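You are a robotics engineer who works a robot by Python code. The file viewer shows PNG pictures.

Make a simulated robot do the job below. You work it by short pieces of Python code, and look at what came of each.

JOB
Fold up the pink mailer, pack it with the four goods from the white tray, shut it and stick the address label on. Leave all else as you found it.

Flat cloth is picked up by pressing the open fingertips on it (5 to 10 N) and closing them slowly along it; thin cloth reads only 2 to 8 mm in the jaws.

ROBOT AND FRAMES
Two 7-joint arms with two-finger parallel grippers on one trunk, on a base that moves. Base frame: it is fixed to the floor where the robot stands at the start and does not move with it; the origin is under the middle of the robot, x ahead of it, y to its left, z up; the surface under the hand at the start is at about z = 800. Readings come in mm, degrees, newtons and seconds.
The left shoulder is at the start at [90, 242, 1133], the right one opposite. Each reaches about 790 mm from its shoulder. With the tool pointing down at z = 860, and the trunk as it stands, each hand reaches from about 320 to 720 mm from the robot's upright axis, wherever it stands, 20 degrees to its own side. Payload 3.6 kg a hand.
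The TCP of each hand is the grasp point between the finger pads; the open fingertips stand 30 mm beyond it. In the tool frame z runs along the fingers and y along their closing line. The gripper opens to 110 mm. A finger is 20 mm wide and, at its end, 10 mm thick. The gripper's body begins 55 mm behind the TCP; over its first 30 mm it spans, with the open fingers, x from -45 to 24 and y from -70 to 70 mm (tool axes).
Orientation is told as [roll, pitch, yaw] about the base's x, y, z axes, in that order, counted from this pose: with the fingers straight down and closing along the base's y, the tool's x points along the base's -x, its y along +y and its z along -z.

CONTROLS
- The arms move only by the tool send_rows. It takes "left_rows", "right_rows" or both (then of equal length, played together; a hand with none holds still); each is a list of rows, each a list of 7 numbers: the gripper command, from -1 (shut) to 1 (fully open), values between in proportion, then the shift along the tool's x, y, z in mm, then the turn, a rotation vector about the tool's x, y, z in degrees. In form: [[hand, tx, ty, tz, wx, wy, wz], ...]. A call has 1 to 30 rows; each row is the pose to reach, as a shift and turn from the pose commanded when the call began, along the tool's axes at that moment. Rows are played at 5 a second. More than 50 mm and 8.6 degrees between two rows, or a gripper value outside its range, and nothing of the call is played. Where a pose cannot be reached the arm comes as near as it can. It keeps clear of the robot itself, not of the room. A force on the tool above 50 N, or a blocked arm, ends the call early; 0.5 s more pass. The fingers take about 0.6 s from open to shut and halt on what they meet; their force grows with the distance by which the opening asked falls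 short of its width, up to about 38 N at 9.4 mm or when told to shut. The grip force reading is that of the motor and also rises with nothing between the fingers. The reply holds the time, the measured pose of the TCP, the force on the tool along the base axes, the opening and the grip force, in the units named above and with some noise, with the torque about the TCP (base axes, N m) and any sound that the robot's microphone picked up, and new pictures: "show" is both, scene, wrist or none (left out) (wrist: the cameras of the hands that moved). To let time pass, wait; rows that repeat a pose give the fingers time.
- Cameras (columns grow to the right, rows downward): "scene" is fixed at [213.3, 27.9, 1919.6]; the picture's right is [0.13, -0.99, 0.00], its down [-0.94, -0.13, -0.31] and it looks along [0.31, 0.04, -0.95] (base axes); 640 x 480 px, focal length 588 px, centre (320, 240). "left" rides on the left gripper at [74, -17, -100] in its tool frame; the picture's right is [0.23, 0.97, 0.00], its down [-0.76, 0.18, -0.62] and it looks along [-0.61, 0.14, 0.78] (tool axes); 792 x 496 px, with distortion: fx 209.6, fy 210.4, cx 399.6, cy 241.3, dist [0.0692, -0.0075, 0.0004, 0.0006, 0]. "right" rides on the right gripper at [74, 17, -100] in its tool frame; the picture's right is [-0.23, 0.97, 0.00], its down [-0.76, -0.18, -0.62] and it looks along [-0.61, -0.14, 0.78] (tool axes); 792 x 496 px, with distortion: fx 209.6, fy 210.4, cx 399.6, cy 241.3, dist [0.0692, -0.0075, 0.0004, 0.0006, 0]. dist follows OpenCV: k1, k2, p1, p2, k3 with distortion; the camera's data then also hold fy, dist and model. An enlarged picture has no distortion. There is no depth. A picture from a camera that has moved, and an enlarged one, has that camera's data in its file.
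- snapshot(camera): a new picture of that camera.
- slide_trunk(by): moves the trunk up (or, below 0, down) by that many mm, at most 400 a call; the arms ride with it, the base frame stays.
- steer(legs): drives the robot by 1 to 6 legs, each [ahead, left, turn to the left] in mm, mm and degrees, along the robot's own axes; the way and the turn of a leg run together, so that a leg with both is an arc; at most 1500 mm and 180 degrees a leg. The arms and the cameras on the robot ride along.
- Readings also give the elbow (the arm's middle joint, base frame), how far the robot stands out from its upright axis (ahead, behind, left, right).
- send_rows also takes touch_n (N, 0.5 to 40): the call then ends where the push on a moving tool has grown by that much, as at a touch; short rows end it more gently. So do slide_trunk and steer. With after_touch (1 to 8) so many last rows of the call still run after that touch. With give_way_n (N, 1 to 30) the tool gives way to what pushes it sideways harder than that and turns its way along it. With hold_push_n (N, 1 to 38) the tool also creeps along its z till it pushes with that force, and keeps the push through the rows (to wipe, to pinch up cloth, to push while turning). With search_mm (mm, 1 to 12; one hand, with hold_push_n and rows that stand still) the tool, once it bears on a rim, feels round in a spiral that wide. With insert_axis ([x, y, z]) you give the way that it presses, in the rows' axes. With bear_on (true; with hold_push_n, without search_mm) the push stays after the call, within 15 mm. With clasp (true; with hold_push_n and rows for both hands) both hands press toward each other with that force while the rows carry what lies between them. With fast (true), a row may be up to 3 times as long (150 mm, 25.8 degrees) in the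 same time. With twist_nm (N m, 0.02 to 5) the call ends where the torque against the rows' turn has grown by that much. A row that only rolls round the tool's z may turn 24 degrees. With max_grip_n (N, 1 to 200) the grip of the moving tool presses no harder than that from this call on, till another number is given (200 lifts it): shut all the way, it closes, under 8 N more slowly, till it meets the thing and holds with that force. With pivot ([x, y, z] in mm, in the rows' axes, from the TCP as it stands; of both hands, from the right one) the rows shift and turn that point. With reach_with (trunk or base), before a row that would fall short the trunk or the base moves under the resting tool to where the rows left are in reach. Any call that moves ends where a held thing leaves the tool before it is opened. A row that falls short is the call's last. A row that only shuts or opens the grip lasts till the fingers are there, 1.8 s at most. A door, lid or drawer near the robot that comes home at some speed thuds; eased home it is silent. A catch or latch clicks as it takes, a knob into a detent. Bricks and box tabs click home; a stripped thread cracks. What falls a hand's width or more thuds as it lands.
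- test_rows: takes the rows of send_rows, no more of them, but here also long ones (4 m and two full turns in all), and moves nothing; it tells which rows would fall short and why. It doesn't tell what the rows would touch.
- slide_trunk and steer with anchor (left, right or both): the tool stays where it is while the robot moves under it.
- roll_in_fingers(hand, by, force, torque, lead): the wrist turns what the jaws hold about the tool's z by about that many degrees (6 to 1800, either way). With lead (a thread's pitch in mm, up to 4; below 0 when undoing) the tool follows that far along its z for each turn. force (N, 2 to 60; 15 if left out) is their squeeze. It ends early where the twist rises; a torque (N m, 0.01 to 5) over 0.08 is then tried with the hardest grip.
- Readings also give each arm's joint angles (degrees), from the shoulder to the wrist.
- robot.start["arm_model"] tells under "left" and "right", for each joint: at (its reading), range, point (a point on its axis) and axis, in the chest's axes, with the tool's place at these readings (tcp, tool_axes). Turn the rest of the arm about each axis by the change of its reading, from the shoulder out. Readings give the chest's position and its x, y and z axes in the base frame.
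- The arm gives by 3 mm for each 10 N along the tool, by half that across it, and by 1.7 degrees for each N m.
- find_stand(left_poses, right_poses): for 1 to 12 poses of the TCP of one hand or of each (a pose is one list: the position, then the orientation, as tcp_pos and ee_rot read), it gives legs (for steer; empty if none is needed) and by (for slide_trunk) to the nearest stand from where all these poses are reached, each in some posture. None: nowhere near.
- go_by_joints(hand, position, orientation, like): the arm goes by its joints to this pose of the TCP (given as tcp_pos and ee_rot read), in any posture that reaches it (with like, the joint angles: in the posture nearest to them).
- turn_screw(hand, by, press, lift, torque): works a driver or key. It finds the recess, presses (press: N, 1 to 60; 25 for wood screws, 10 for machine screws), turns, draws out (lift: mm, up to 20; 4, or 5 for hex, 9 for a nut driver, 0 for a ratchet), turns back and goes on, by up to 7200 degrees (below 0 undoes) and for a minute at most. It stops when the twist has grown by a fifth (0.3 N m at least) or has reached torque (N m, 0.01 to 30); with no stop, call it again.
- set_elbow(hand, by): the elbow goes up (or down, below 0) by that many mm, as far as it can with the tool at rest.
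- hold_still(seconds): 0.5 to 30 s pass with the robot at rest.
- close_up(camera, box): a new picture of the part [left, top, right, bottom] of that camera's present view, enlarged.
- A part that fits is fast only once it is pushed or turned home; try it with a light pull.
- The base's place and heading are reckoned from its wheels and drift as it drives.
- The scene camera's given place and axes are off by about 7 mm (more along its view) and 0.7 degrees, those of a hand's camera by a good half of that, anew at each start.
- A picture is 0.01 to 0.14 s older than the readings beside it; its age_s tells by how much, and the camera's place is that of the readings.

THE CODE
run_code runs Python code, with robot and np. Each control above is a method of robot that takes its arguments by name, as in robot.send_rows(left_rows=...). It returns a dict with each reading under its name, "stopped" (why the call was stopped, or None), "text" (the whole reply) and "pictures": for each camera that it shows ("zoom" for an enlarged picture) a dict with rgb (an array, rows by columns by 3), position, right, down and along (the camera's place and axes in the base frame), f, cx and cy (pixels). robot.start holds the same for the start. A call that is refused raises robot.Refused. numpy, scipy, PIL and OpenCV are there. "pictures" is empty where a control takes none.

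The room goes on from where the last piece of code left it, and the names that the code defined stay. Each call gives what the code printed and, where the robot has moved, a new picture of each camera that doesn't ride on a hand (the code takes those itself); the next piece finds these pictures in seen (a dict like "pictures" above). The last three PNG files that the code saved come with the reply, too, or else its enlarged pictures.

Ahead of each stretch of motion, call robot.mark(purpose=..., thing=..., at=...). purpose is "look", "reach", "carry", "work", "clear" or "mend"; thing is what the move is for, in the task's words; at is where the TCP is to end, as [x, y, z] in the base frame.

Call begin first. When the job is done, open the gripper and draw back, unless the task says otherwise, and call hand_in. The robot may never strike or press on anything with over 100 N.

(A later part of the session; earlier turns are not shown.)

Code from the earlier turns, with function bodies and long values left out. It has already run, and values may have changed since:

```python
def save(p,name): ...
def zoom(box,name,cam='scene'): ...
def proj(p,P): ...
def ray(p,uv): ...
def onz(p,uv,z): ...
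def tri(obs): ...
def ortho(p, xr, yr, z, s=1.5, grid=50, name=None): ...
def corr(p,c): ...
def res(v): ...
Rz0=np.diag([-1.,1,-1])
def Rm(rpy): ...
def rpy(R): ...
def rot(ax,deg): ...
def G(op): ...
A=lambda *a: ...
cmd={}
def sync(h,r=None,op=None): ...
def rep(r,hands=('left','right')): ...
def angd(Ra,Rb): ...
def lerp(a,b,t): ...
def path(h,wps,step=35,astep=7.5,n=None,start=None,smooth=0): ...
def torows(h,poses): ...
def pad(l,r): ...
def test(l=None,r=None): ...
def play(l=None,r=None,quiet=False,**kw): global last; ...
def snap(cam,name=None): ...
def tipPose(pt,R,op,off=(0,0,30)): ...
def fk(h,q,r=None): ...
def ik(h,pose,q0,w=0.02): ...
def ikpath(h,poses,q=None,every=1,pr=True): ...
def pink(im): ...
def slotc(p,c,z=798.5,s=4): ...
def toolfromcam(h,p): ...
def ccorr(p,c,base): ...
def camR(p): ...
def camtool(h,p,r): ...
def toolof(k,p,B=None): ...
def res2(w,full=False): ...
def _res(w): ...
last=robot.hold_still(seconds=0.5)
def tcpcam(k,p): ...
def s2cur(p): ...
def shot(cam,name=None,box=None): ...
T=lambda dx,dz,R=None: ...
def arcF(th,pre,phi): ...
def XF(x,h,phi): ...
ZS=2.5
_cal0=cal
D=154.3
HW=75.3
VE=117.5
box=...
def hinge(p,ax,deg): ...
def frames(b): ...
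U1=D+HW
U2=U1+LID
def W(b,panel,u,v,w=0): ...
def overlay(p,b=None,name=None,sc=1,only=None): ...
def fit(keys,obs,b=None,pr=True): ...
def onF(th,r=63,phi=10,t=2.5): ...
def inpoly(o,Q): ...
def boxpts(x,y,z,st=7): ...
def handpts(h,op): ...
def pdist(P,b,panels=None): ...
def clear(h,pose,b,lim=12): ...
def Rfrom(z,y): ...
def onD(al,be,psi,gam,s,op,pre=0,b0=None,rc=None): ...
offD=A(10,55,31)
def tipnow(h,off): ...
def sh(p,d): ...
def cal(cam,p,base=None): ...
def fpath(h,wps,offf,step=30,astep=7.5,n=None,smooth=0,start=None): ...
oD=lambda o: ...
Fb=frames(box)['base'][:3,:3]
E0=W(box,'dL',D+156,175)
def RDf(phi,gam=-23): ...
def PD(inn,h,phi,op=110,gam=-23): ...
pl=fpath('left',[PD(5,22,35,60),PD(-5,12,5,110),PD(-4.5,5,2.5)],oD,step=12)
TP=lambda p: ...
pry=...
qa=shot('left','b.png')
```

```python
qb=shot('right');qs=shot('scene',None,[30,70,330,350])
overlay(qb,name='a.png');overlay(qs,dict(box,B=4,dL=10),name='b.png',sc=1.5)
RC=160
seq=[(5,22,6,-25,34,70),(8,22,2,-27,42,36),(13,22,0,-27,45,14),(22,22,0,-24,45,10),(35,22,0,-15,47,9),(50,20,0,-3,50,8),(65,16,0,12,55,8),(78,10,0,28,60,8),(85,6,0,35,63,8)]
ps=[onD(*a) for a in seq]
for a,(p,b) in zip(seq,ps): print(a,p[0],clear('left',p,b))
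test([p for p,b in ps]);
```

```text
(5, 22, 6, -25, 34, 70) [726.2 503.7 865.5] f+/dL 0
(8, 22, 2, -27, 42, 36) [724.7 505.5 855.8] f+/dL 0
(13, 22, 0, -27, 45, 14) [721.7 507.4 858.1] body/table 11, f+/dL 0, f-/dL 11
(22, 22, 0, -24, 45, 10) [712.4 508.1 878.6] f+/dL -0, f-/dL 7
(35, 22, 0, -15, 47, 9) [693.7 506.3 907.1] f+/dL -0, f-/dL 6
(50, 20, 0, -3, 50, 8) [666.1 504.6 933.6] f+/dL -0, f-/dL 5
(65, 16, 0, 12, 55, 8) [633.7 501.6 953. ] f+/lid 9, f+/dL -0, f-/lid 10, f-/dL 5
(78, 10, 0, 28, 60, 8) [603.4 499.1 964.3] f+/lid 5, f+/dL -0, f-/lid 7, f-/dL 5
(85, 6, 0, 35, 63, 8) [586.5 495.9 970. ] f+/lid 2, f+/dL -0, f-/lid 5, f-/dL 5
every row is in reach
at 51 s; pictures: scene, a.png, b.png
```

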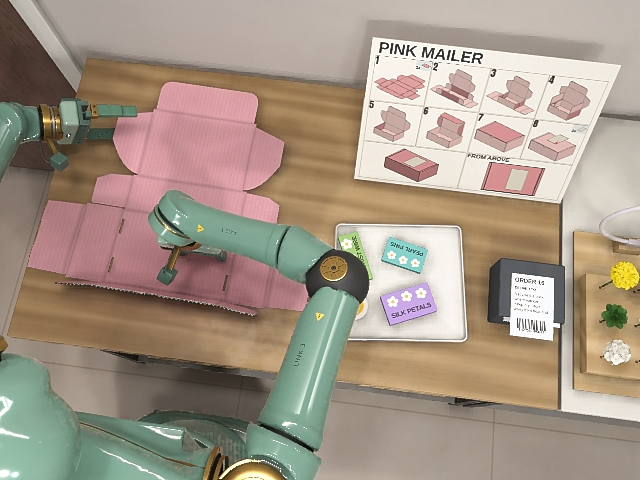

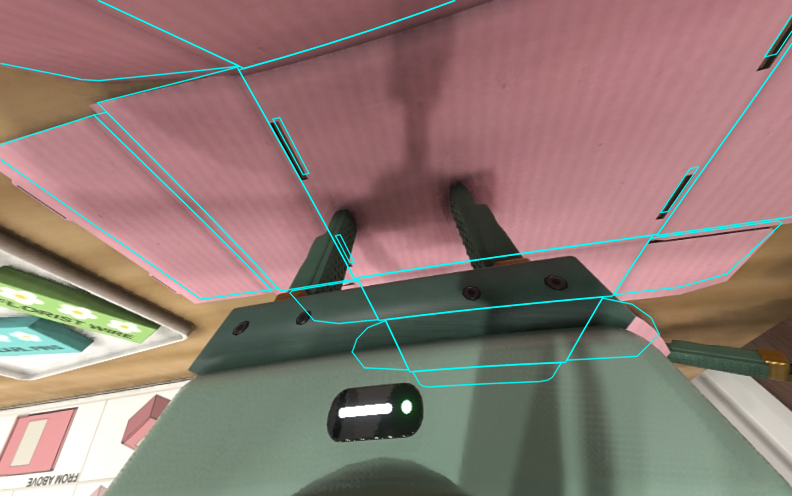

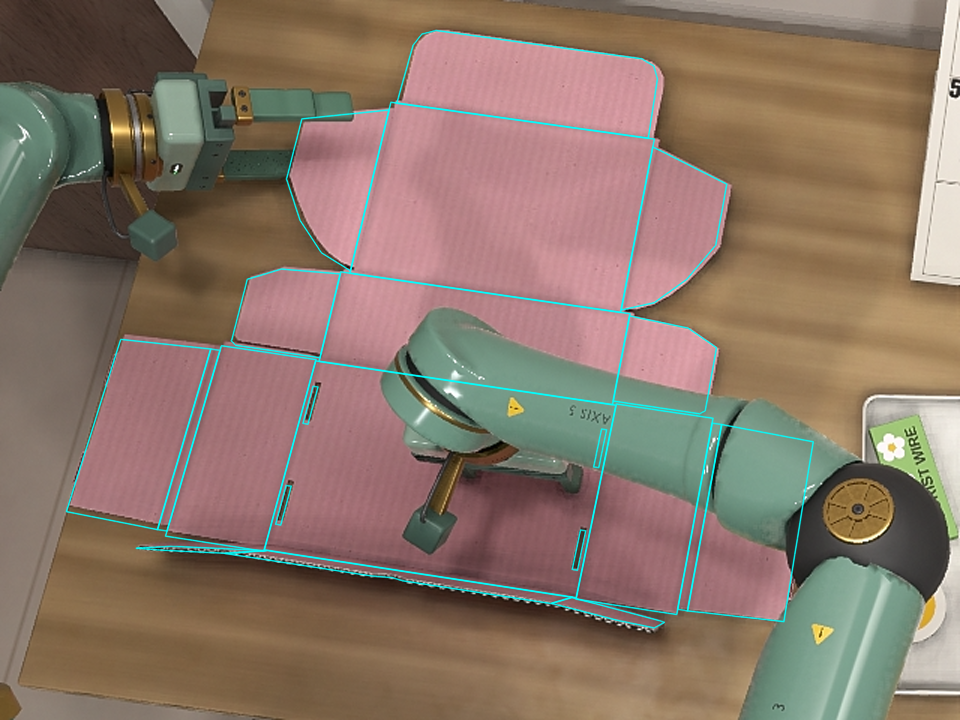

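```python
box.update(x=420,y=355.5,yaw=-1.4)
seq=[(5,22,6,-25,34,70),(8,22,2,-27,42,36),(13,22,0,-27,45,14),(22,22,0,-24,45,10),(35,22,0,-15,47,9),(50,20,0,-3,50,8),(65,16,0,12,55,8),(75,10,0,27,60,8),(80,7,0,35,62,8)]
oM=lambda o:A(0,o/2,31)
def asF(p,offf): return [p[0]+p[1]@offf(p[2]),p[1],p[2]]
sync('left')
robot.mark(purpose='work',thing='pink mailer back wall',at=[598,497,968])
pl=fpath('left',[asF(onD(*a)[0],oM) for a in seq],oM,step=16,astep=6.5)
print(len(pl))
play(l=pl)
qa=shot('left');qs=shot('scene',None,[30,70,330,350]);b_=dict(box,B=80,dL=7)
overlay(qa,b_,name='a.png');overlay(qs,b_,name='b.png',sc=1.5);
```

```text
17
left joints allow a turn about the tool's z of: [180.0, -220.0]
t 54.6 stopped: None
  left [601.1 491.6 967.2] [-15.8 -52.1 -71. ] F [ 1.2 -0.2 -0.2] T [-0.01, -0.02, 0.03] op 8.5 gf 0.7 J [  65   33  -34   80  132 -105  -14] el [324 731 995]
  right [506.  295.4 832.8] [ 0.  -0.6 -0.7] F [ 1.2 -2.1 30.7] T [-0.11, 0.07, -0.37] op 69.7 gf 0.0 J [  95   17 -100   94 -127   93 -129] el [ 395   27 1092]
at 55 s; pictures: scene, a.png, b.png
```

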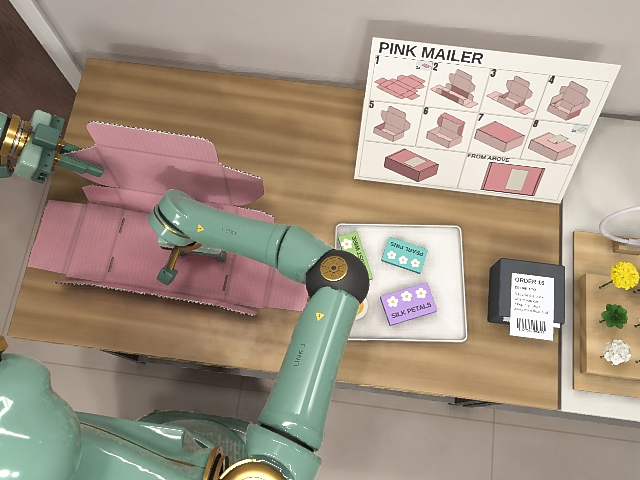

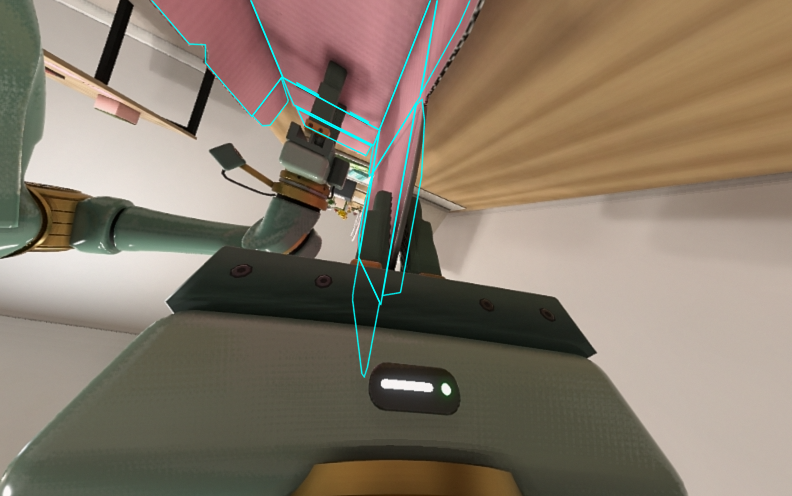

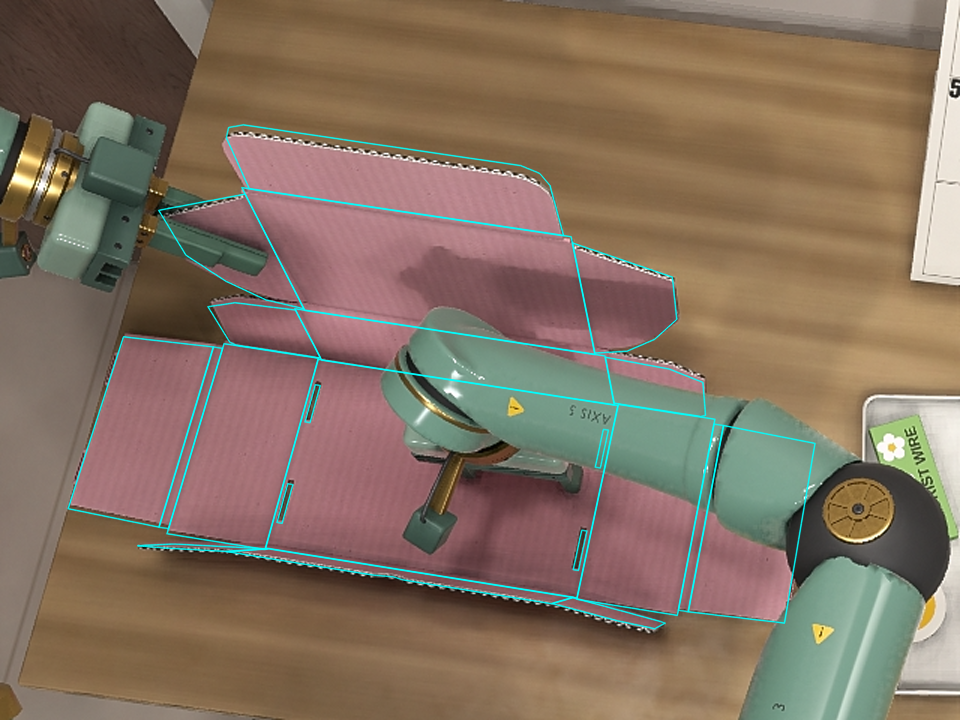

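```python
c=cmd['left']; play(l=[[c[0]+c[1]@A(0,2,0),c[1],0]],max_grip_n=20,quiet=True)
hp=W(box,'iR',80,-241); RH=Rm([0,0,box['yaw']])
sync('right'); c=cmd['right']
robot.mark(purpose='reach',thing='pink mailer side panel (hold down)',at=[float(hp[0]),float(hp[1]),833])
pr_=path('right',[[c[0]+A(0,-3,14),c[1],70],[c[0]+A(-3,-40,24),RH,55],[A(hp[0],hp[1]+25,855),RH,42],[A(hp[0],hp[1],837),RH,42]],step=30,smooth=1)
print([clear('right',p,dict(box,B=80)) for p in pr_])
for al in(100,120,135,148): print(al,clear('right',[A(hp[0],hp[1],832),RH,42],dict(box,B=al)))
play(r=pr_)
qb=shot('right');overlay(qb,dict(box,B=80),name='a.png');
```

```text
left joints allow a turn about the tool's z of: [180.0, -220.0]
['', '', '', '', '', '', 'f+/table 8, f+/rR 8, f+/iR 5, f-/table 8, f-/iR 5']
100 body/dR 8, f+/table 3, f+/rR 6, f+/iR 0, f-/table 3, f-/iR 0
120 body/dR 8, f+/table 3, f+/rR 6, f+/iR 0, f-/table 3, f-/iR 0
135 body/dR 8, f+/table 3, f+/rR 6, f+/iR 0, f-/table 3, f-/iR 0
148 f+/table 3, f+/rR 6, f+/iR 0, f-/table 3, f-/iR 0
right joints allow a turn about the tool's z of: [340.0, -30.0]
t 57.4 stopped: None
  left [601.7 492.7 966.4] [-17.5 -52.8 -69.9] F [-0.6 -5.7  0.5] T [-0.47, 0.33, 0.09] op 2.7 gf 19.6 J [  65   32  -34   79  133 -105  -15] el [325 726 991]
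  right [495.3 118.7 833.1] [ 0.3 -0.1 -0.5] F [ 0.3 13.3 19.9] T [0.1, 0.02, 0.02] op 40.5 gf 0.1 J [  98   47 -104  109 -125   88 -142] el [ 325 -119 1110]
at 57 s; pictures: scene, a.png
```

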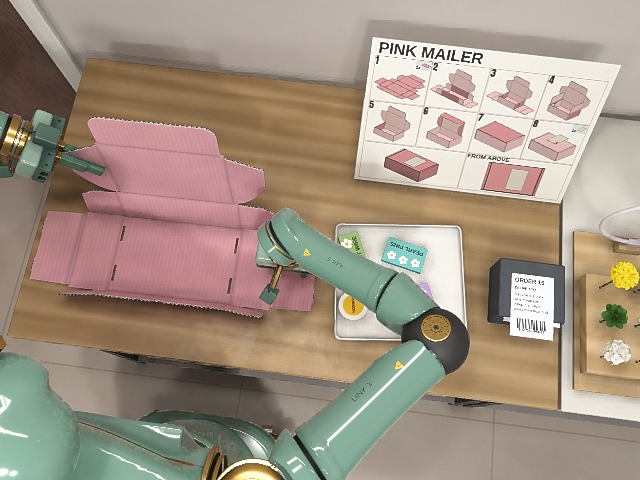

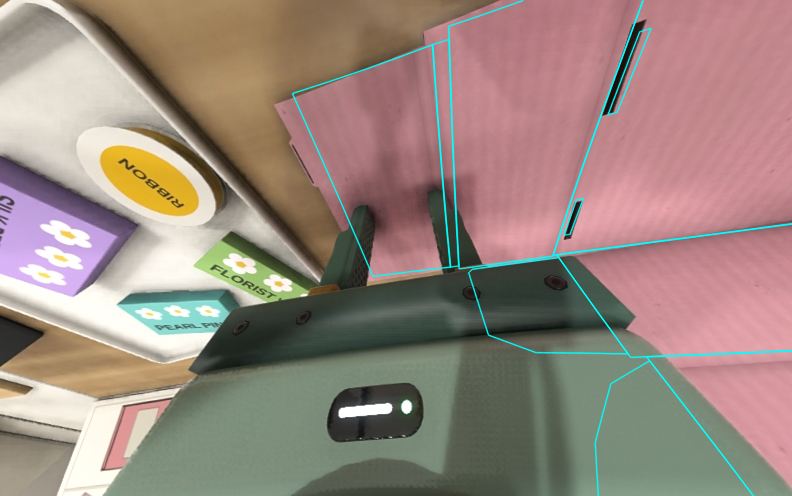

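```python
def syncF(h,op=None):
    "commanded pose as it must be, given the force on the tool"
    sync(h,op=op); F=np.array(last.get(h+'_mean force',last[h+'_ft_force'])); R=cmd[h][1]
    cmd[h][0]=cmd[h][0]-R@(A(.25,.25,.3)*(R.T@F))
robot.mark(purpose='work',thing='pink mailer side panel (hold down)',at=[495,120,833])
c=cmd['right']; e=[c[0]+A(0,4.5,-2.5),c[1],c[2]]
play(r=[e,e,e])
syncF('right')
qb=shot('right','a.png');qs=shot('scene','b.png',[30,110,330,340])
```

```text
right joints allow a turn about the tool's z of: [340.0, -30.0]
t 58.0 stopped: None
  left [602.1 489.4 966.2] [-17.1 -52.7 -70.2] F [-0.4 -3.5 -0.1] T [-0.32, 0.29, 0.06] op 2.7 gf 19.6 J [  65   32  -34   79  133 -105  -14] el [326 731 992]
  right [495.3 118.6 833. ] [ 0.1 -0.2 -0.5] F [-1.2  2.9 27.5] T [-0.01, 0.0, 0.16] op 40.5 gf 0.1 J [  98   47 -105  109 -125   88 -142] el [ 326 -116 1112]
   left_mean force [-1.57, -4.12, -0.15]
   right_mean force [-0.86, 5.11, 25.61]
at 58 s; pictures: scene, a.png, b.png
```

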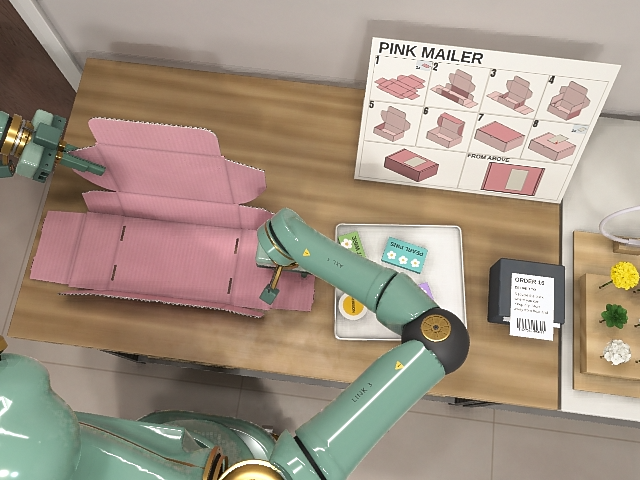

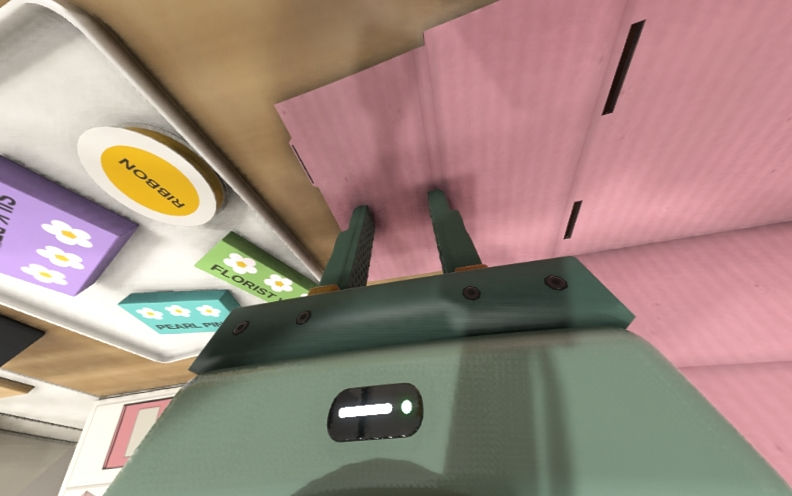

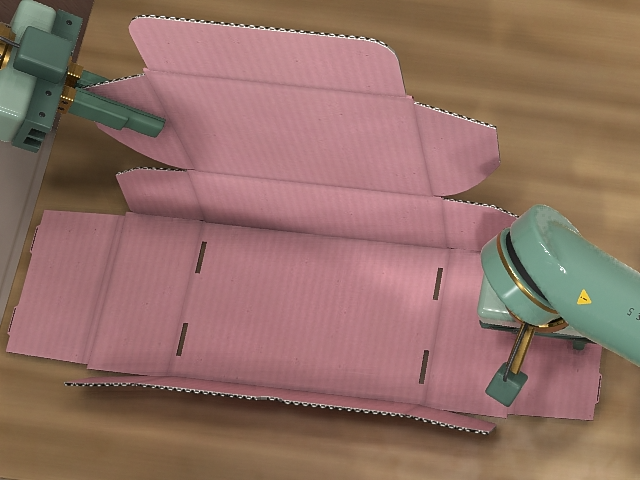

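```python
fit(['x','y','yaw'],[(qs,(202,257),'base',117.9,115),(qs,(182,339),'base',36.3,115),(qs,(438,283),'base',117.9,-115),(qs,(424,367),'base',36.3,-115),(qb,(624,67),'base',36.3,-115),(qb,(573,220),'base',117.9,-115)])
print(onD(80,7,0,35,62,8)[0][0],cmd['left'][0],last['left_tcp_pos'])
robot.mark(purpose='work',thing='pink mailer back wall',at=[435,495,900])
seq=[(83,6,0,35,61,8),(95,4,0,35,60,8),(110,2,0,35,60,8),(125,0,0,35,60,8),(137,0,0,35,60,8),(146,0,0,35,60,8)]
pl=fpath('left',[asF(onD(*a)[0],oM) for a in seq],oM,step=18,astep=7)
print([clear('left',onD(*a)[0],onD(*a)[1]) for a in seq[-2:]])
play(l=pl+[pl[-1]]*8)
qa=shot('left');qs=shot('scene',None,[30,150,330,380]);b_=dict(box,B=146,dL=0)
overlay(qa,b_,name='a.png');overlay(qs,b_,name='b.png',sc=1.5);overlay(shot('right'),b_,name='c.png');
```

```text
{'x': 412.5, 'y': 346.1, 'yaw': 0.9} max res 2.5
[589.1 492.5 968.6] [604.1 495.  968.3] [602.1, 489.4, 966.2]
['f+/lid 5, f+/dL -0, f-/lid 7, f-/dL 5', 'f+/lid 5, f+/dL -0, f-/lid 7, f-/dL 5']
left joints allow a turn about the tool's z of: [80.0, -250.0]
t 61.9 stopped: None
  left [422.9 490.3 895.1] [  69.1  -26.7 -138.3] F [0.6 0.6 2.6] T [-0.07, -0.13, 0.14] op 8.2 gf 2.9 J [ -4  28   1 135  92 -66 -86] el [ 50 724 860]
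  right [495.3 118.6 833. ] [ 0.1 -0.2 -0.5] F [-0.6  2.2 26.3] T [0.01, 0.02, 0.16] op 41.3 gf 0.1 J [  98   47 -105  109 -125   88 -142] el [ 326 -116 1112]
   left_mean force [2.13, 0.55, 2.83]
   right_mean force [-1.08, 1.94, 26.06]
at 62 s; pictures: scene, a.png, b.png, c.png
```

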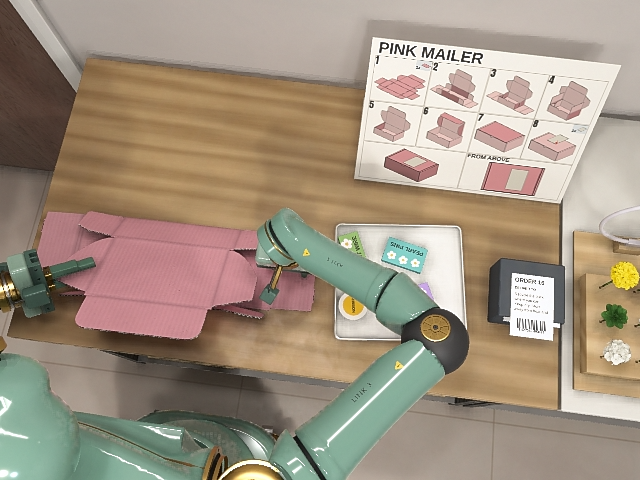

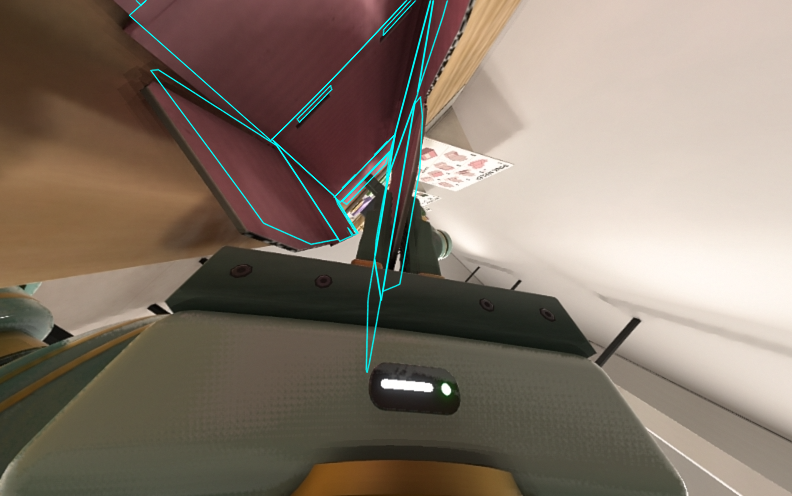

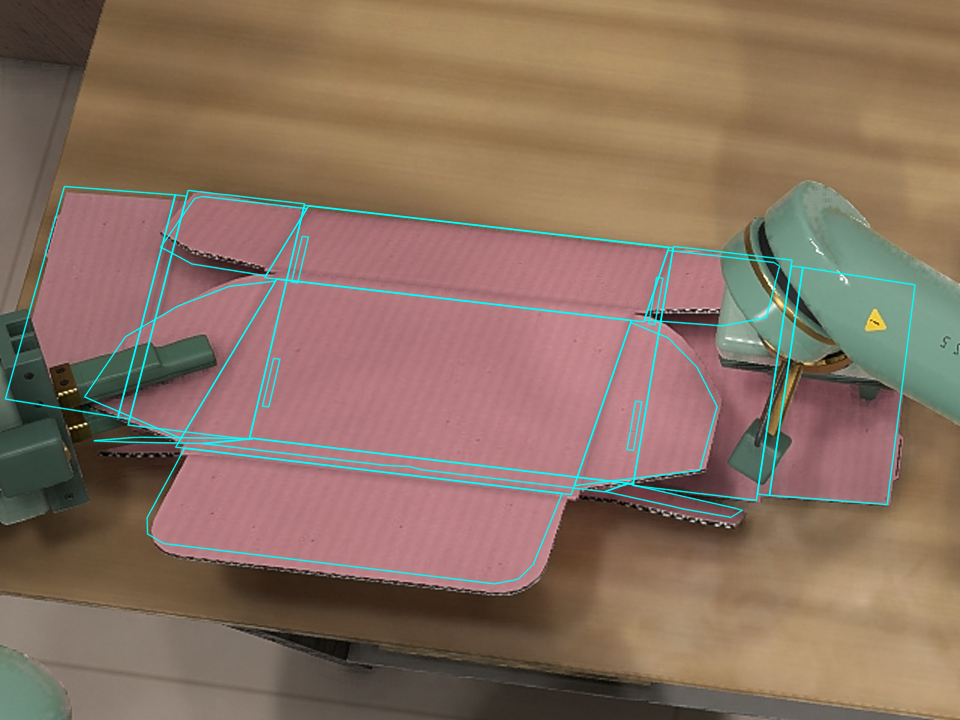

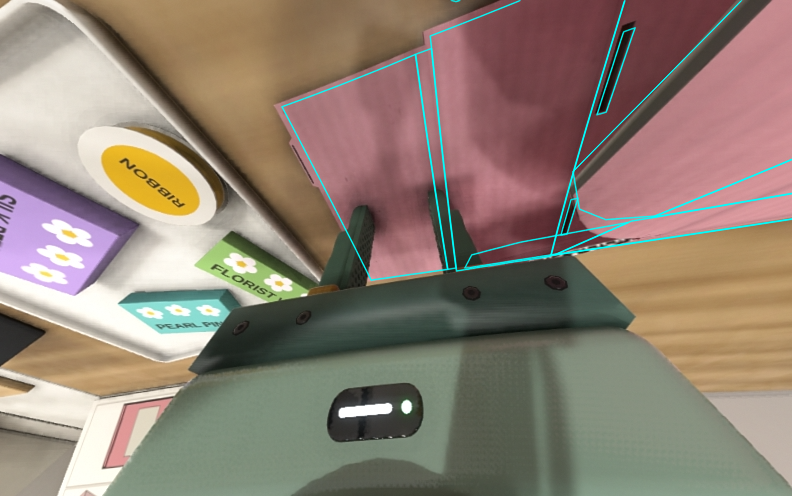

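```python
robot.mark(purpose='clear',thing='pink mailer back wall',at=[625,520,965])
seq=[(137,0,0,35,60,8),(120,0,0,35,60,8),(100,2,0,35,58,10),(85,3,0,33,54,16),(72,4,0,30,48,26),(62,5,0,26,42,40)]
pl=fpath('left',[asF(onD(*a)[0],oM) for a in seq],oM,step=24,astep=8)
play(l=pl)
qa=shot('left');qs=shot('scene',None,[30,110,330,340]);b_=dict(box,B=65,dL=0)
overlay(qa,b_,name='a.png');overlay(qs,b_,name='b.png',sc=1.5);overlay(shot('right'),b_,name='c.png');
```

```text
left joints allow a turn about the tool's z of: [190.0, -190.0]
t 64.6 stopped: None
  left [621.  511.1 954.6] [-47.5 -50.9 -43. ] F [ 0.4 -0.1 -0.1] T [-0.01, 0.01, 0.02] op 39.9 gf 0.0 J [  70   31  -39   60  149 -110  -12] el [ 338  719 1008]
  right [495.4 118.5 833. ] [ 0.1 -0.1 -0.6] F [-0.3  2.1 22.5] T [-0.05, 0.02, 0.02] op 40.7 gf 0.0 J [  98   47 -105  109 -125   88 -142] el [ 326 -116 1112]
at 65 s; pictures: scene, a.png, b.png, c.png
```

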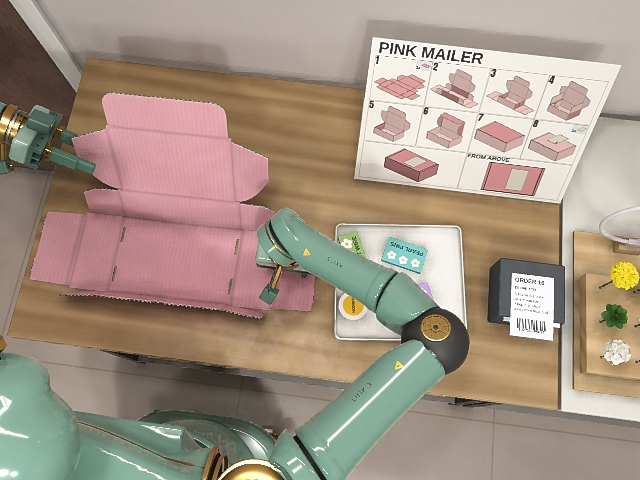

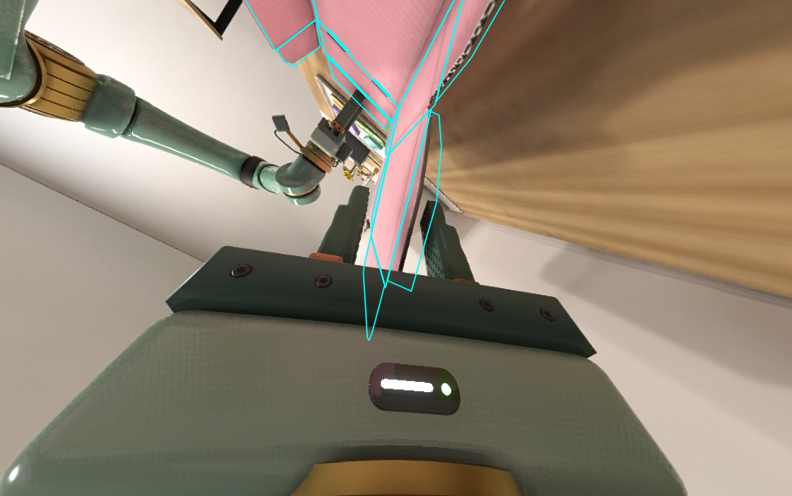

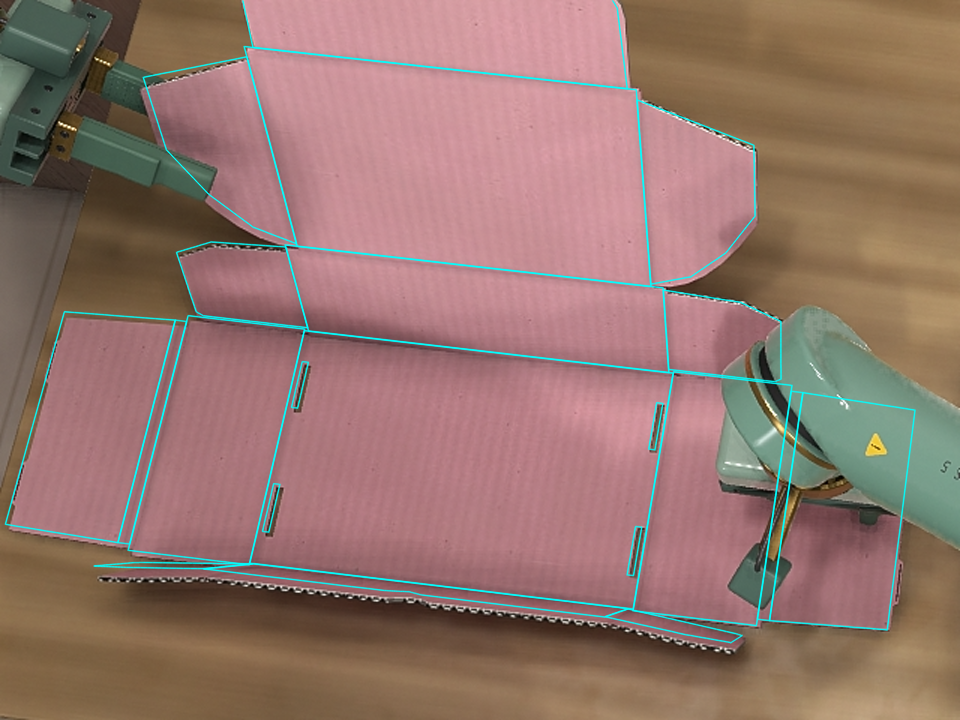

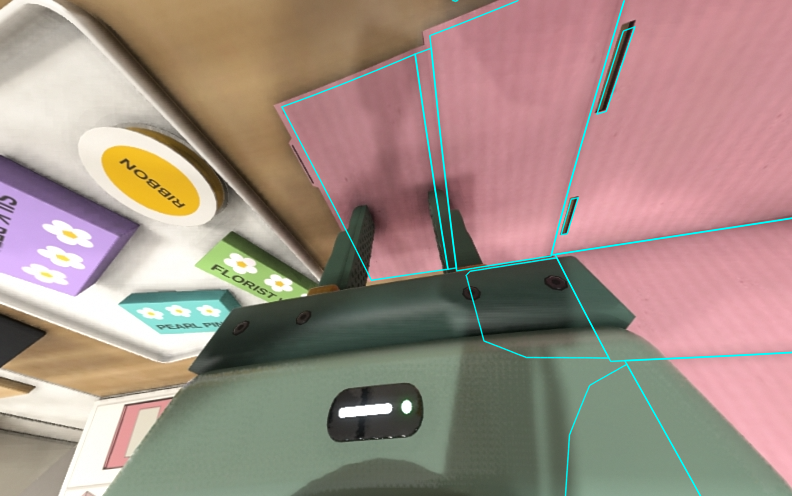

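```python
qs=shot('scene','a.png',[30,110,330,340])
def S_(u,v): return (qs,(u/1.5,v/1.5))
ob=[(*S_(301,386),'base',117.9,115),(*S_(271,510),'base',36.3,115),(*S_(657,427),'base',117.9,-115),(*S_(636,552),'base',36.3,-115),
 (*S_(10,529),'iL',6,277),(*S_(64,318),'iL',D-6,277),(*S_(888,630),'iR',6,-277),
 (*S_(300,589),'F',(-HW,0,-1.5),(-HW,100,-1.5)),(*S_(550,616),'F',(-HW,0,-1.5),(-HW,100,-1.5)),
 (*S_(246,48),'lid',U2,110),(*S_(638,91),'lid',U2,-110),(*S_(295,247),'lid',U1,110),(*S_(651,287),'lid',U1,-110),(*S_(142,90),'dL',U1+120,175)]
box.update(B=65,F=68)
fit(['x','y','yaw','F','B','lid','dL'],ob)
box.update(eBL=-2,eBR=-2)
overlay(qs,name='a.png',sc=1.5)
def RE(phi,pitch=0,s=1): return rot('z',box['yaw'])@rot('x',-s*phi)@rot('y',pitch)@Rz0
oC=lambda o:A(0,0,24)   # middle of the shut fingertips
def earpt(pn,be,a,r,gap=13,**kw):
    b=dict(box,**kw);b[pn]=be;s=1 if pn[2]=='L' else -1
    return W(b,pn,(-r if pn[1]=='F' else D+r),s*(VE+a),-gap-1.5),b
Rb=RE(52,-12)
for be in(0,30,60,90,105,120):
    p,b=earpt('eBL',be,52,45);print(be,p,clear('left',tipPose(p,Rb,0,oC(0)),b))
Rf=RE(52,0)
for be in(-6,30,60,90,105,120):
    p,b=earpt('eFL',be,52,45);print(be,p,clear('left',tipPose(p,Rf,0,oC(0)),b))
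```

```text
{'x': 411.4, 'y': 344.7, 'yaw': 1.1, 'F': 74.0, 'B': 64.5, 'lid': 0.2, 'dL': 7.5} max res 1.9
0 [594.7 517.8 835.1] f+/eBL -1, f-/eBL -1
30 [569.5 517.6 847.1] f+/eBL 3, f-/eBL -1
60 [547.8 503.5 857.6] f+/eBL 3, f-/eBL -1
90 [535.4 479.2 863.7] f+/eBL 4, f-/eBL -1
105 [533.9 465.2 864.5] f+/eBL 5, f-/eBL -0
120 [535.7 451.2 863.8] f+/eBL 3, f-/eBL -1
-6 [376.5 511.7 838.5] f+/eFL -1, f-/eFL -1
30 [408.5 514.4 847.7] f+/eFL 1, f-/eFL -1
60 [432.1 501.2 854.4] f+/eFL 3, f-/eFL -1
90 [446.3 477.4 858.3] f+/eFL 6, f-/eFL -0
105 [448.5 463.5 858.9] f+/eFL 3, f-/eFL -1
120 [447.1 449.5 858.4] f+/eFL 1, f-/eFL -1
at 65 s; pictures: a.png
```

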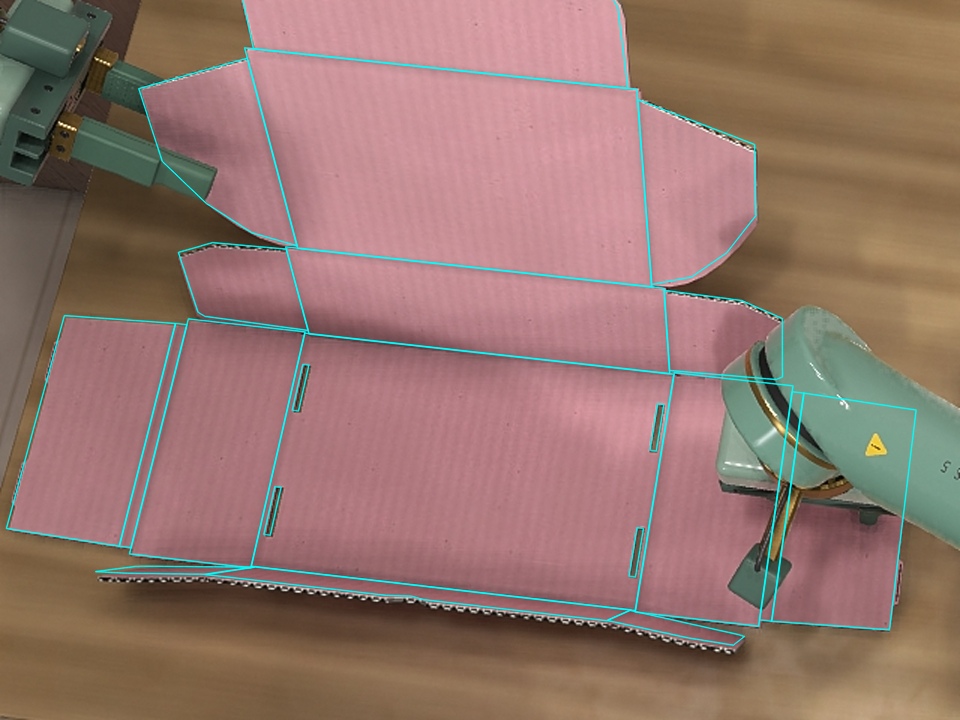

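```python
syncF('right');sync('left')
c=cmd['right'];hp=W(box,'base',84,-74);RH=Rm([0,0,box['yaw']])
print(c[0],hp)
up_=[[A(c[0][0],c[0][1],z),c[1],42] for z in(835,846)]
pr_=up_+path('right',[[A(hp[0],c[0][1]+30,853),RH,50],[A(hp[0],hp[1]-20,853),RH,56],[A(hp[0],hp[1],845),RH,56]],step=30,start=up_[-1],smooth=1)
pr_+=[[A(hp[0],hp[1],z),RH,56] for z in(839,835,832,829,826.5,825)]
c=cmd['left'];w_=-c[1][:,2]
p0,_=earpt('eBL',-2,54,45,gap=22)
pl=path('left',[[c[0]+w_*55+A(0,15,-5),c[1],40],[A(615,612,905),rot('z',box['yaw'])@rot('x',-55)@rot('y',-25)@Rz0,15],tipPose(p0+A(4,35,12),Rb,0,oC(0)),tipPose(p0,Rb,0,oC(0))],smooth=1)
print(len(pl),len(pr_));print([clear('left',p,box) for p in pl]);print([clear('right',p,box) for p in pr_[2:8]])
test(pl,pr_);
```

```text
[495.5 118.  826.3] [496.8 272.4 800.7]
15 14
['', '', '', '', '', '', '', '', '', '', '', '', '', 'f-/eBL 7', 'f+/eBL -0, f-/eBL -1']
['', '', '', '', '', '']
every row is in reach
at 65 s; pictures: scene
```

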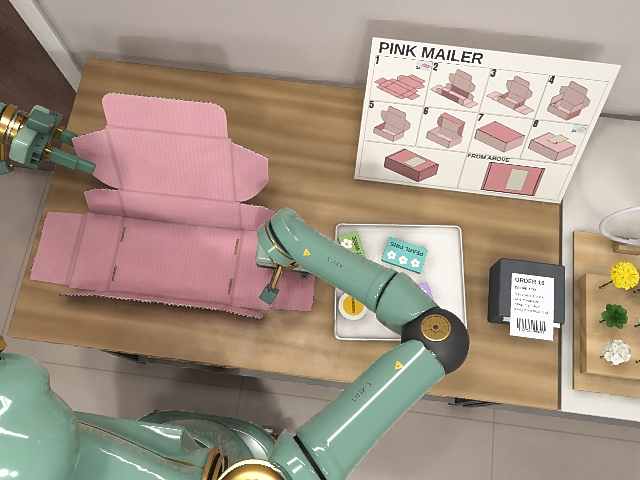

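```python
p0,_=earpt('eBL',-2,54,50,gap=31)
pl=path('left',[[c[0]+w_*55+A(0,15,-5),c[1],40],[A(620,612,905),rot('z',box['yaw'])@rot('x',-55)@rot('y',-25)@Rz0,15],tipPose(p0+A(4,35,14),Rb,0,oC(0)),tipPose(p0,Rb,0,oC(0))],smooth=1)
print([clear('left',p,box) for p in pl[-3:]])
robot.mark(purpose='reach',thing='pink mailer back-left ear',at=[float(x) for x in pl[-1][0]])
play(pl,pr_,max_grip_n=200)
print(cmd['left'][0],cmd['right'][0])
qa=shot('left');overlay(qa,name='a.png');
```

```text
['', '', 'f+/eBL 7, f-/eBL 6']
left joints allow a turn about the tool's z of: [220.0, -160.0] | right joints allow a turn about the tool's z of: [330.0, -40.0]
t 68.5 stopped: None
  left [611.1 535.1 847.1] [-52.6  -7.4  10.8] F [-0.1 -0.9 -0.3] T [0.0, -0.01, -0.02] op 0.0 gf 26.3 J [ 52  40 -38  79 118 -76  40] el [270 759 956]
  right [497.2 272.4 832.4] [0.  0.2 0.9] F [-3.1 -1.8 31.8] T [-0.16, 0.07, 0.0] op 56.0 gf 0.0 J [  95   22 -101   98 -126   92 -130] el [ 387    3 1097]
[609.4 537.5 845.5] [496.8 272.4 825. ]
at 69 s; pictures: scene, a.png
```

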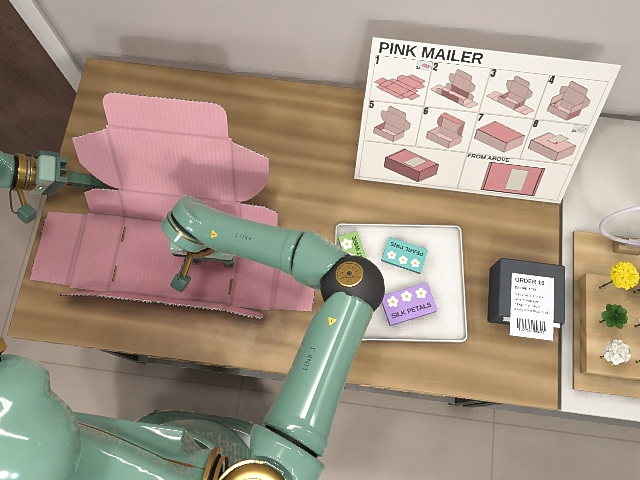

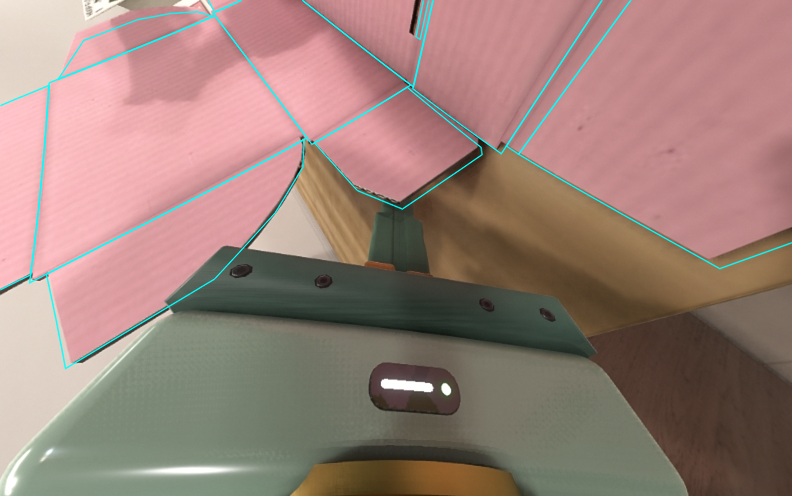

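```python
sync('left',op=0)
pts_=[earpt('eBL',be,a,r,gap=g,B=al)[0] for be,a,r,g,al in((0,52,47,20,65),(15,50,45,15,68),(35,50,43,13,72),(55,50,42,12,72),(75,50,42,11,70),(95,50,42,10,66),(112,50,42,10,63),(127,50,42,10,61))]
robot.mark(purpose='work',thing='pink mailer back-left ear',at=[float(x) for x in tipPose(pts_[-1],Rb,0,oC(0))[0]])
pl=fpath('left',[[p,Rb,0] for p in pts_],oC,step=13)
play(l=pl+[pl[-1]]*3)
qa=shot('left');b_=dict(box,eBL=127,B=61);overlay(qa,b_,name='a.png');overlay(shot('scene',None,[60,150,220,270]),b_,name='b.png',sc=1.3);
```

```text
left joints allow a turn about the tool's z of: [230.0, -120.0]
t 71.6 stopped: None
  left [537.  464.9 873.8] [-52.6  -7.4  10.9] F [-0.2  0.8  0.3] T [-0.04, -0.01, -0.01] op 0.0 gf 26.5 J [ 46  45 -42 106 104 -66  60] el [242 778 955]
  right [497.2 272.4 832.4] [0.  0.2 0.9] F [-3.2 -1.3 31.8] T [-0.15, 0.09, 0.02] op 56.0 gf 0.1 J [  95   22 -101   98 -126   92 -130] el [ 387    3 1097]
   left_mean force [0.07, 1.39, 0.37]
   right_mean force [-2.94, -2.23, 31.57]
at 72 s; pictures: scene, a.png, b.png
```

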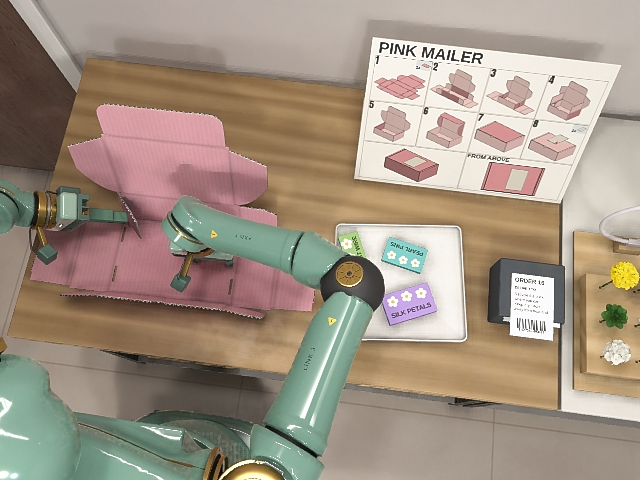

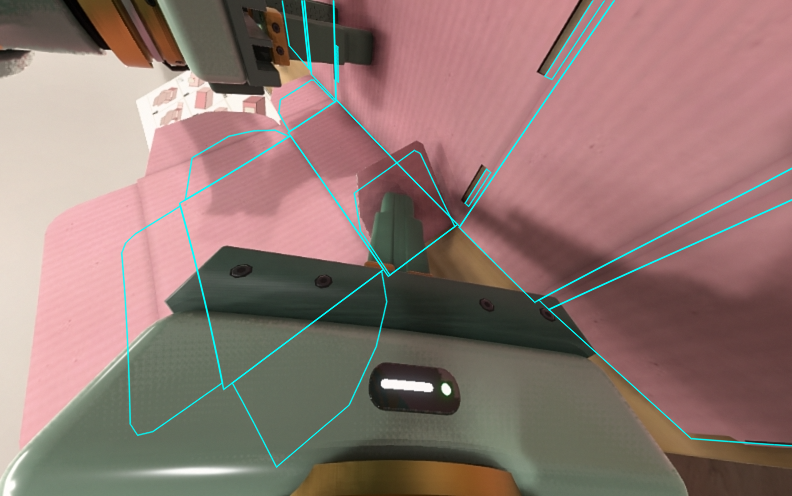

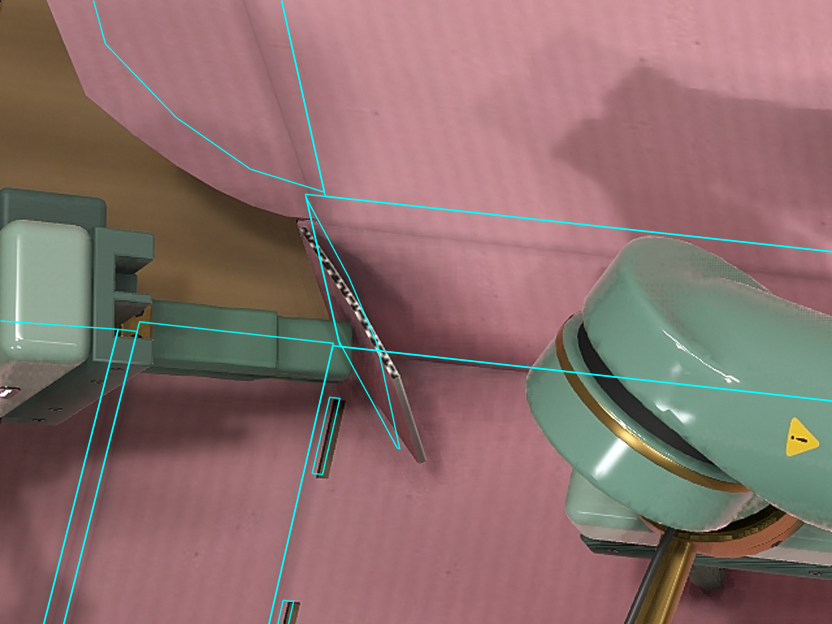

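```python
Wb=lambda u,v,h:W(box,'base',u,v,h)
p0,_=earpt('eFL',-6,54,48,gap=28)
pl=fpath('left',[[Wb(112,120,58),Rb,0],[Wb(85,165,66),RE(52,-8),0],[Wb(20,205,70),Rf,0],[Wb(-38,205,60),Rf,0],[p0,Rf,0]],oC,step=24,smooth=1)
print([clear('left',p,dict(box,eBL=70)) for p in pl])
robot.mark(purpose='reach',thing='pink mailer front-left ear',at=[float(x) for x in pl[-1][0]])
play(l=pl)
qa=shot('left');qs=shot('scene',None,[50,150,250,320])
b_=dict(box,eBL=65,B=65);overlay(qa,b_,name='a.png');overlay(qs,b_,name='b.png',sc=1.5);
```

```text
['f+/eBL -1, f-/eBL -1', 'f+/eBL -1, f-/eBL 0', 'f+/eBL 2, f-/eBL 3', '', '', '', '', '', 'f+/eFL 11, f-/eFL 11', 'f+/eFL 5, f-/eFL 4', 'f+/eFL 7, f-/eFL 6', 'f+/eFL 11, f-/eFL 10']
left joints allow a turn about the tool's z of: [270.0, -140.0]
t 75.0 stopped: None
  left [359.5 530.8 851.1] [-52.1   0.    1.4] F [ 0.   0.7 -0.4] T [-0.01, -0.02, 0.02] op 0.0 gf 26.6 J [ 18  74 -34 129 120 -54  40] el [ 132  872 1036]
  right [497.3 272.4 832.4] [0.  0.2 0.9] F [-2.9 -2.  31.6] T [-0.14, 0.07, 0.03] op 55.7 gf 0.0 J [  95   22 -101   98 -126   92 -130] el [ 387    3 1097]
at 75 s; pictures: scene, a.png, b.png
```

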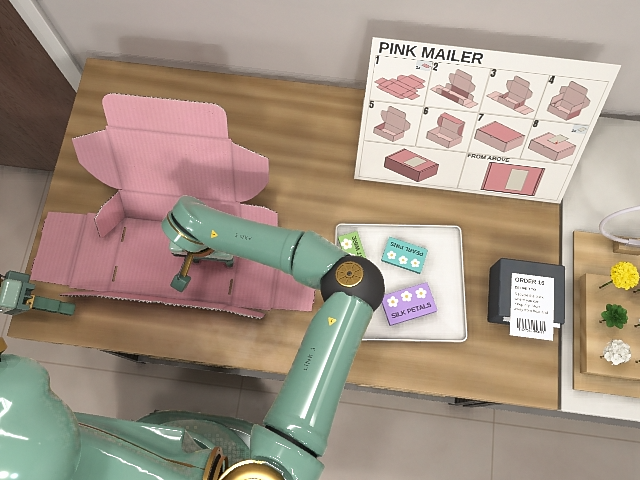

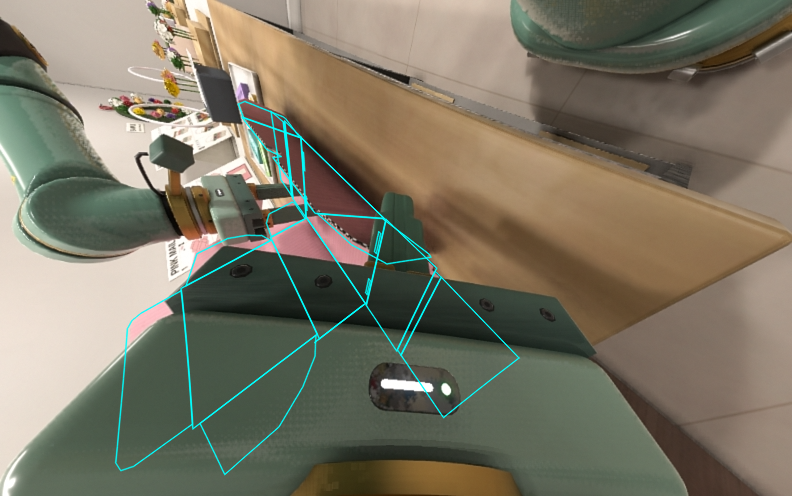

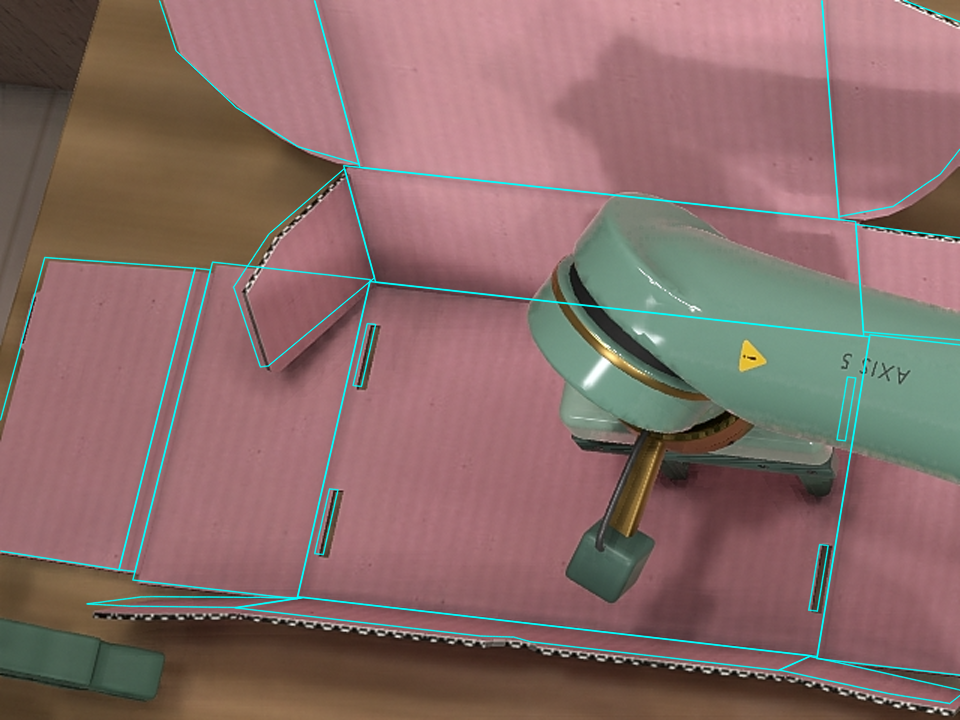

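```python
box.update(eBL=69,B=65,F=72)
sync('left',op=0)
pts_=[earpt('eFL',be,a,r,gap=g,F=al)[0] for be,a,r,g,al in((-4,52,46,18,72),(15,50,45,14,76),(35,50,43,13,80),(55,50,42,12,80),(75,50,42,11,78),(95,50,42,10,75),(110,50,42,10,73),(122,50,42,10,72))]
robot.mark(purpose='work',thing='pink mailer front-left ear',at=[float(x) for x in tipPose(pts_[-1],Rf,0,oC(0))[0]])
pl=fpath('left',[[p,Rf,0] for p in pts_],oC,step=14)
play(l=pl+[pl[-1]]*2)
overlay(shot('scene',None,[50,150,250,320]),dict(box,eFL=122),name='a.png',sc=1.3)
# on to the edge of the left inner flap
Fb=frames(box)['base'][:3,:3]
E0=W(box,'iL',77,277);E0[2]=798.8; print(E0)
def PS(inn,h,phi,op=110,s=1,E=None): return [(E0 if E is None else E)+Fb@A(0,-s*inn,h),Fb@rot('x',-s*phi)@Rz0,op]
oS=lambda o:A(0,o/2,31)
pl=fpath('left',[[Wb(38,135,58),Rf,0],[Wb(52,200,66),RE(45),10],PS(-3,45,22,70),PS(-6,16,4,110),PS(-6,7,2.5)],oS,step=24,smooth=1)
print([clear('left',p,dict(box,eFL=69)) for p in pl])
test(pl);
qb=shot('right');overlay(qb,dict(box,eFL=122),name='b.png');
for uv in[(8,343),(82,75)]: print(onz(shot('scene'),uv,798.5))
```

```text
left joints allow a turn about the tool's z of: [250.0, -120.0]
t 78.3 stopped: None
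  left [443.  466.9 869.3] [-51.9   0.    0.9] F [1.3 0.9 1.1] T [0.01, 0.02, -0.02] op 0.0 gf 27.1 J [ 41  53 -42 118 114 -71  60] el [211 810 966]
  right [497.4 272.4 832.4] [0.  0.2 0.9] F [-2.1 -2.5 32.6] T [-0.15, 0.03, -0.03] op 55.7 gf 0.1 J [  95   22 -101   98 -126   92 -130] el [ 387    3 1097]
   left_mean force [-0.21, 1.02, 0.66]
   right_mean force [-2.55, -2.53, 31.58]
[482.8 623.1 798.8]
['f+/eFL -1, f-/eFL -1', 'f+/eFL -1, f-/eFL -1', 'f-/eFL 9', '', '', '', '', '', '', '', 'f+/table 8, f+/iL 8, f-/sL 10']
every row is in reach
[286.1 626.6 798.5]
[873.1 636.9 798.5]
at 78 s; pictures: scene, a.png, b.png
```

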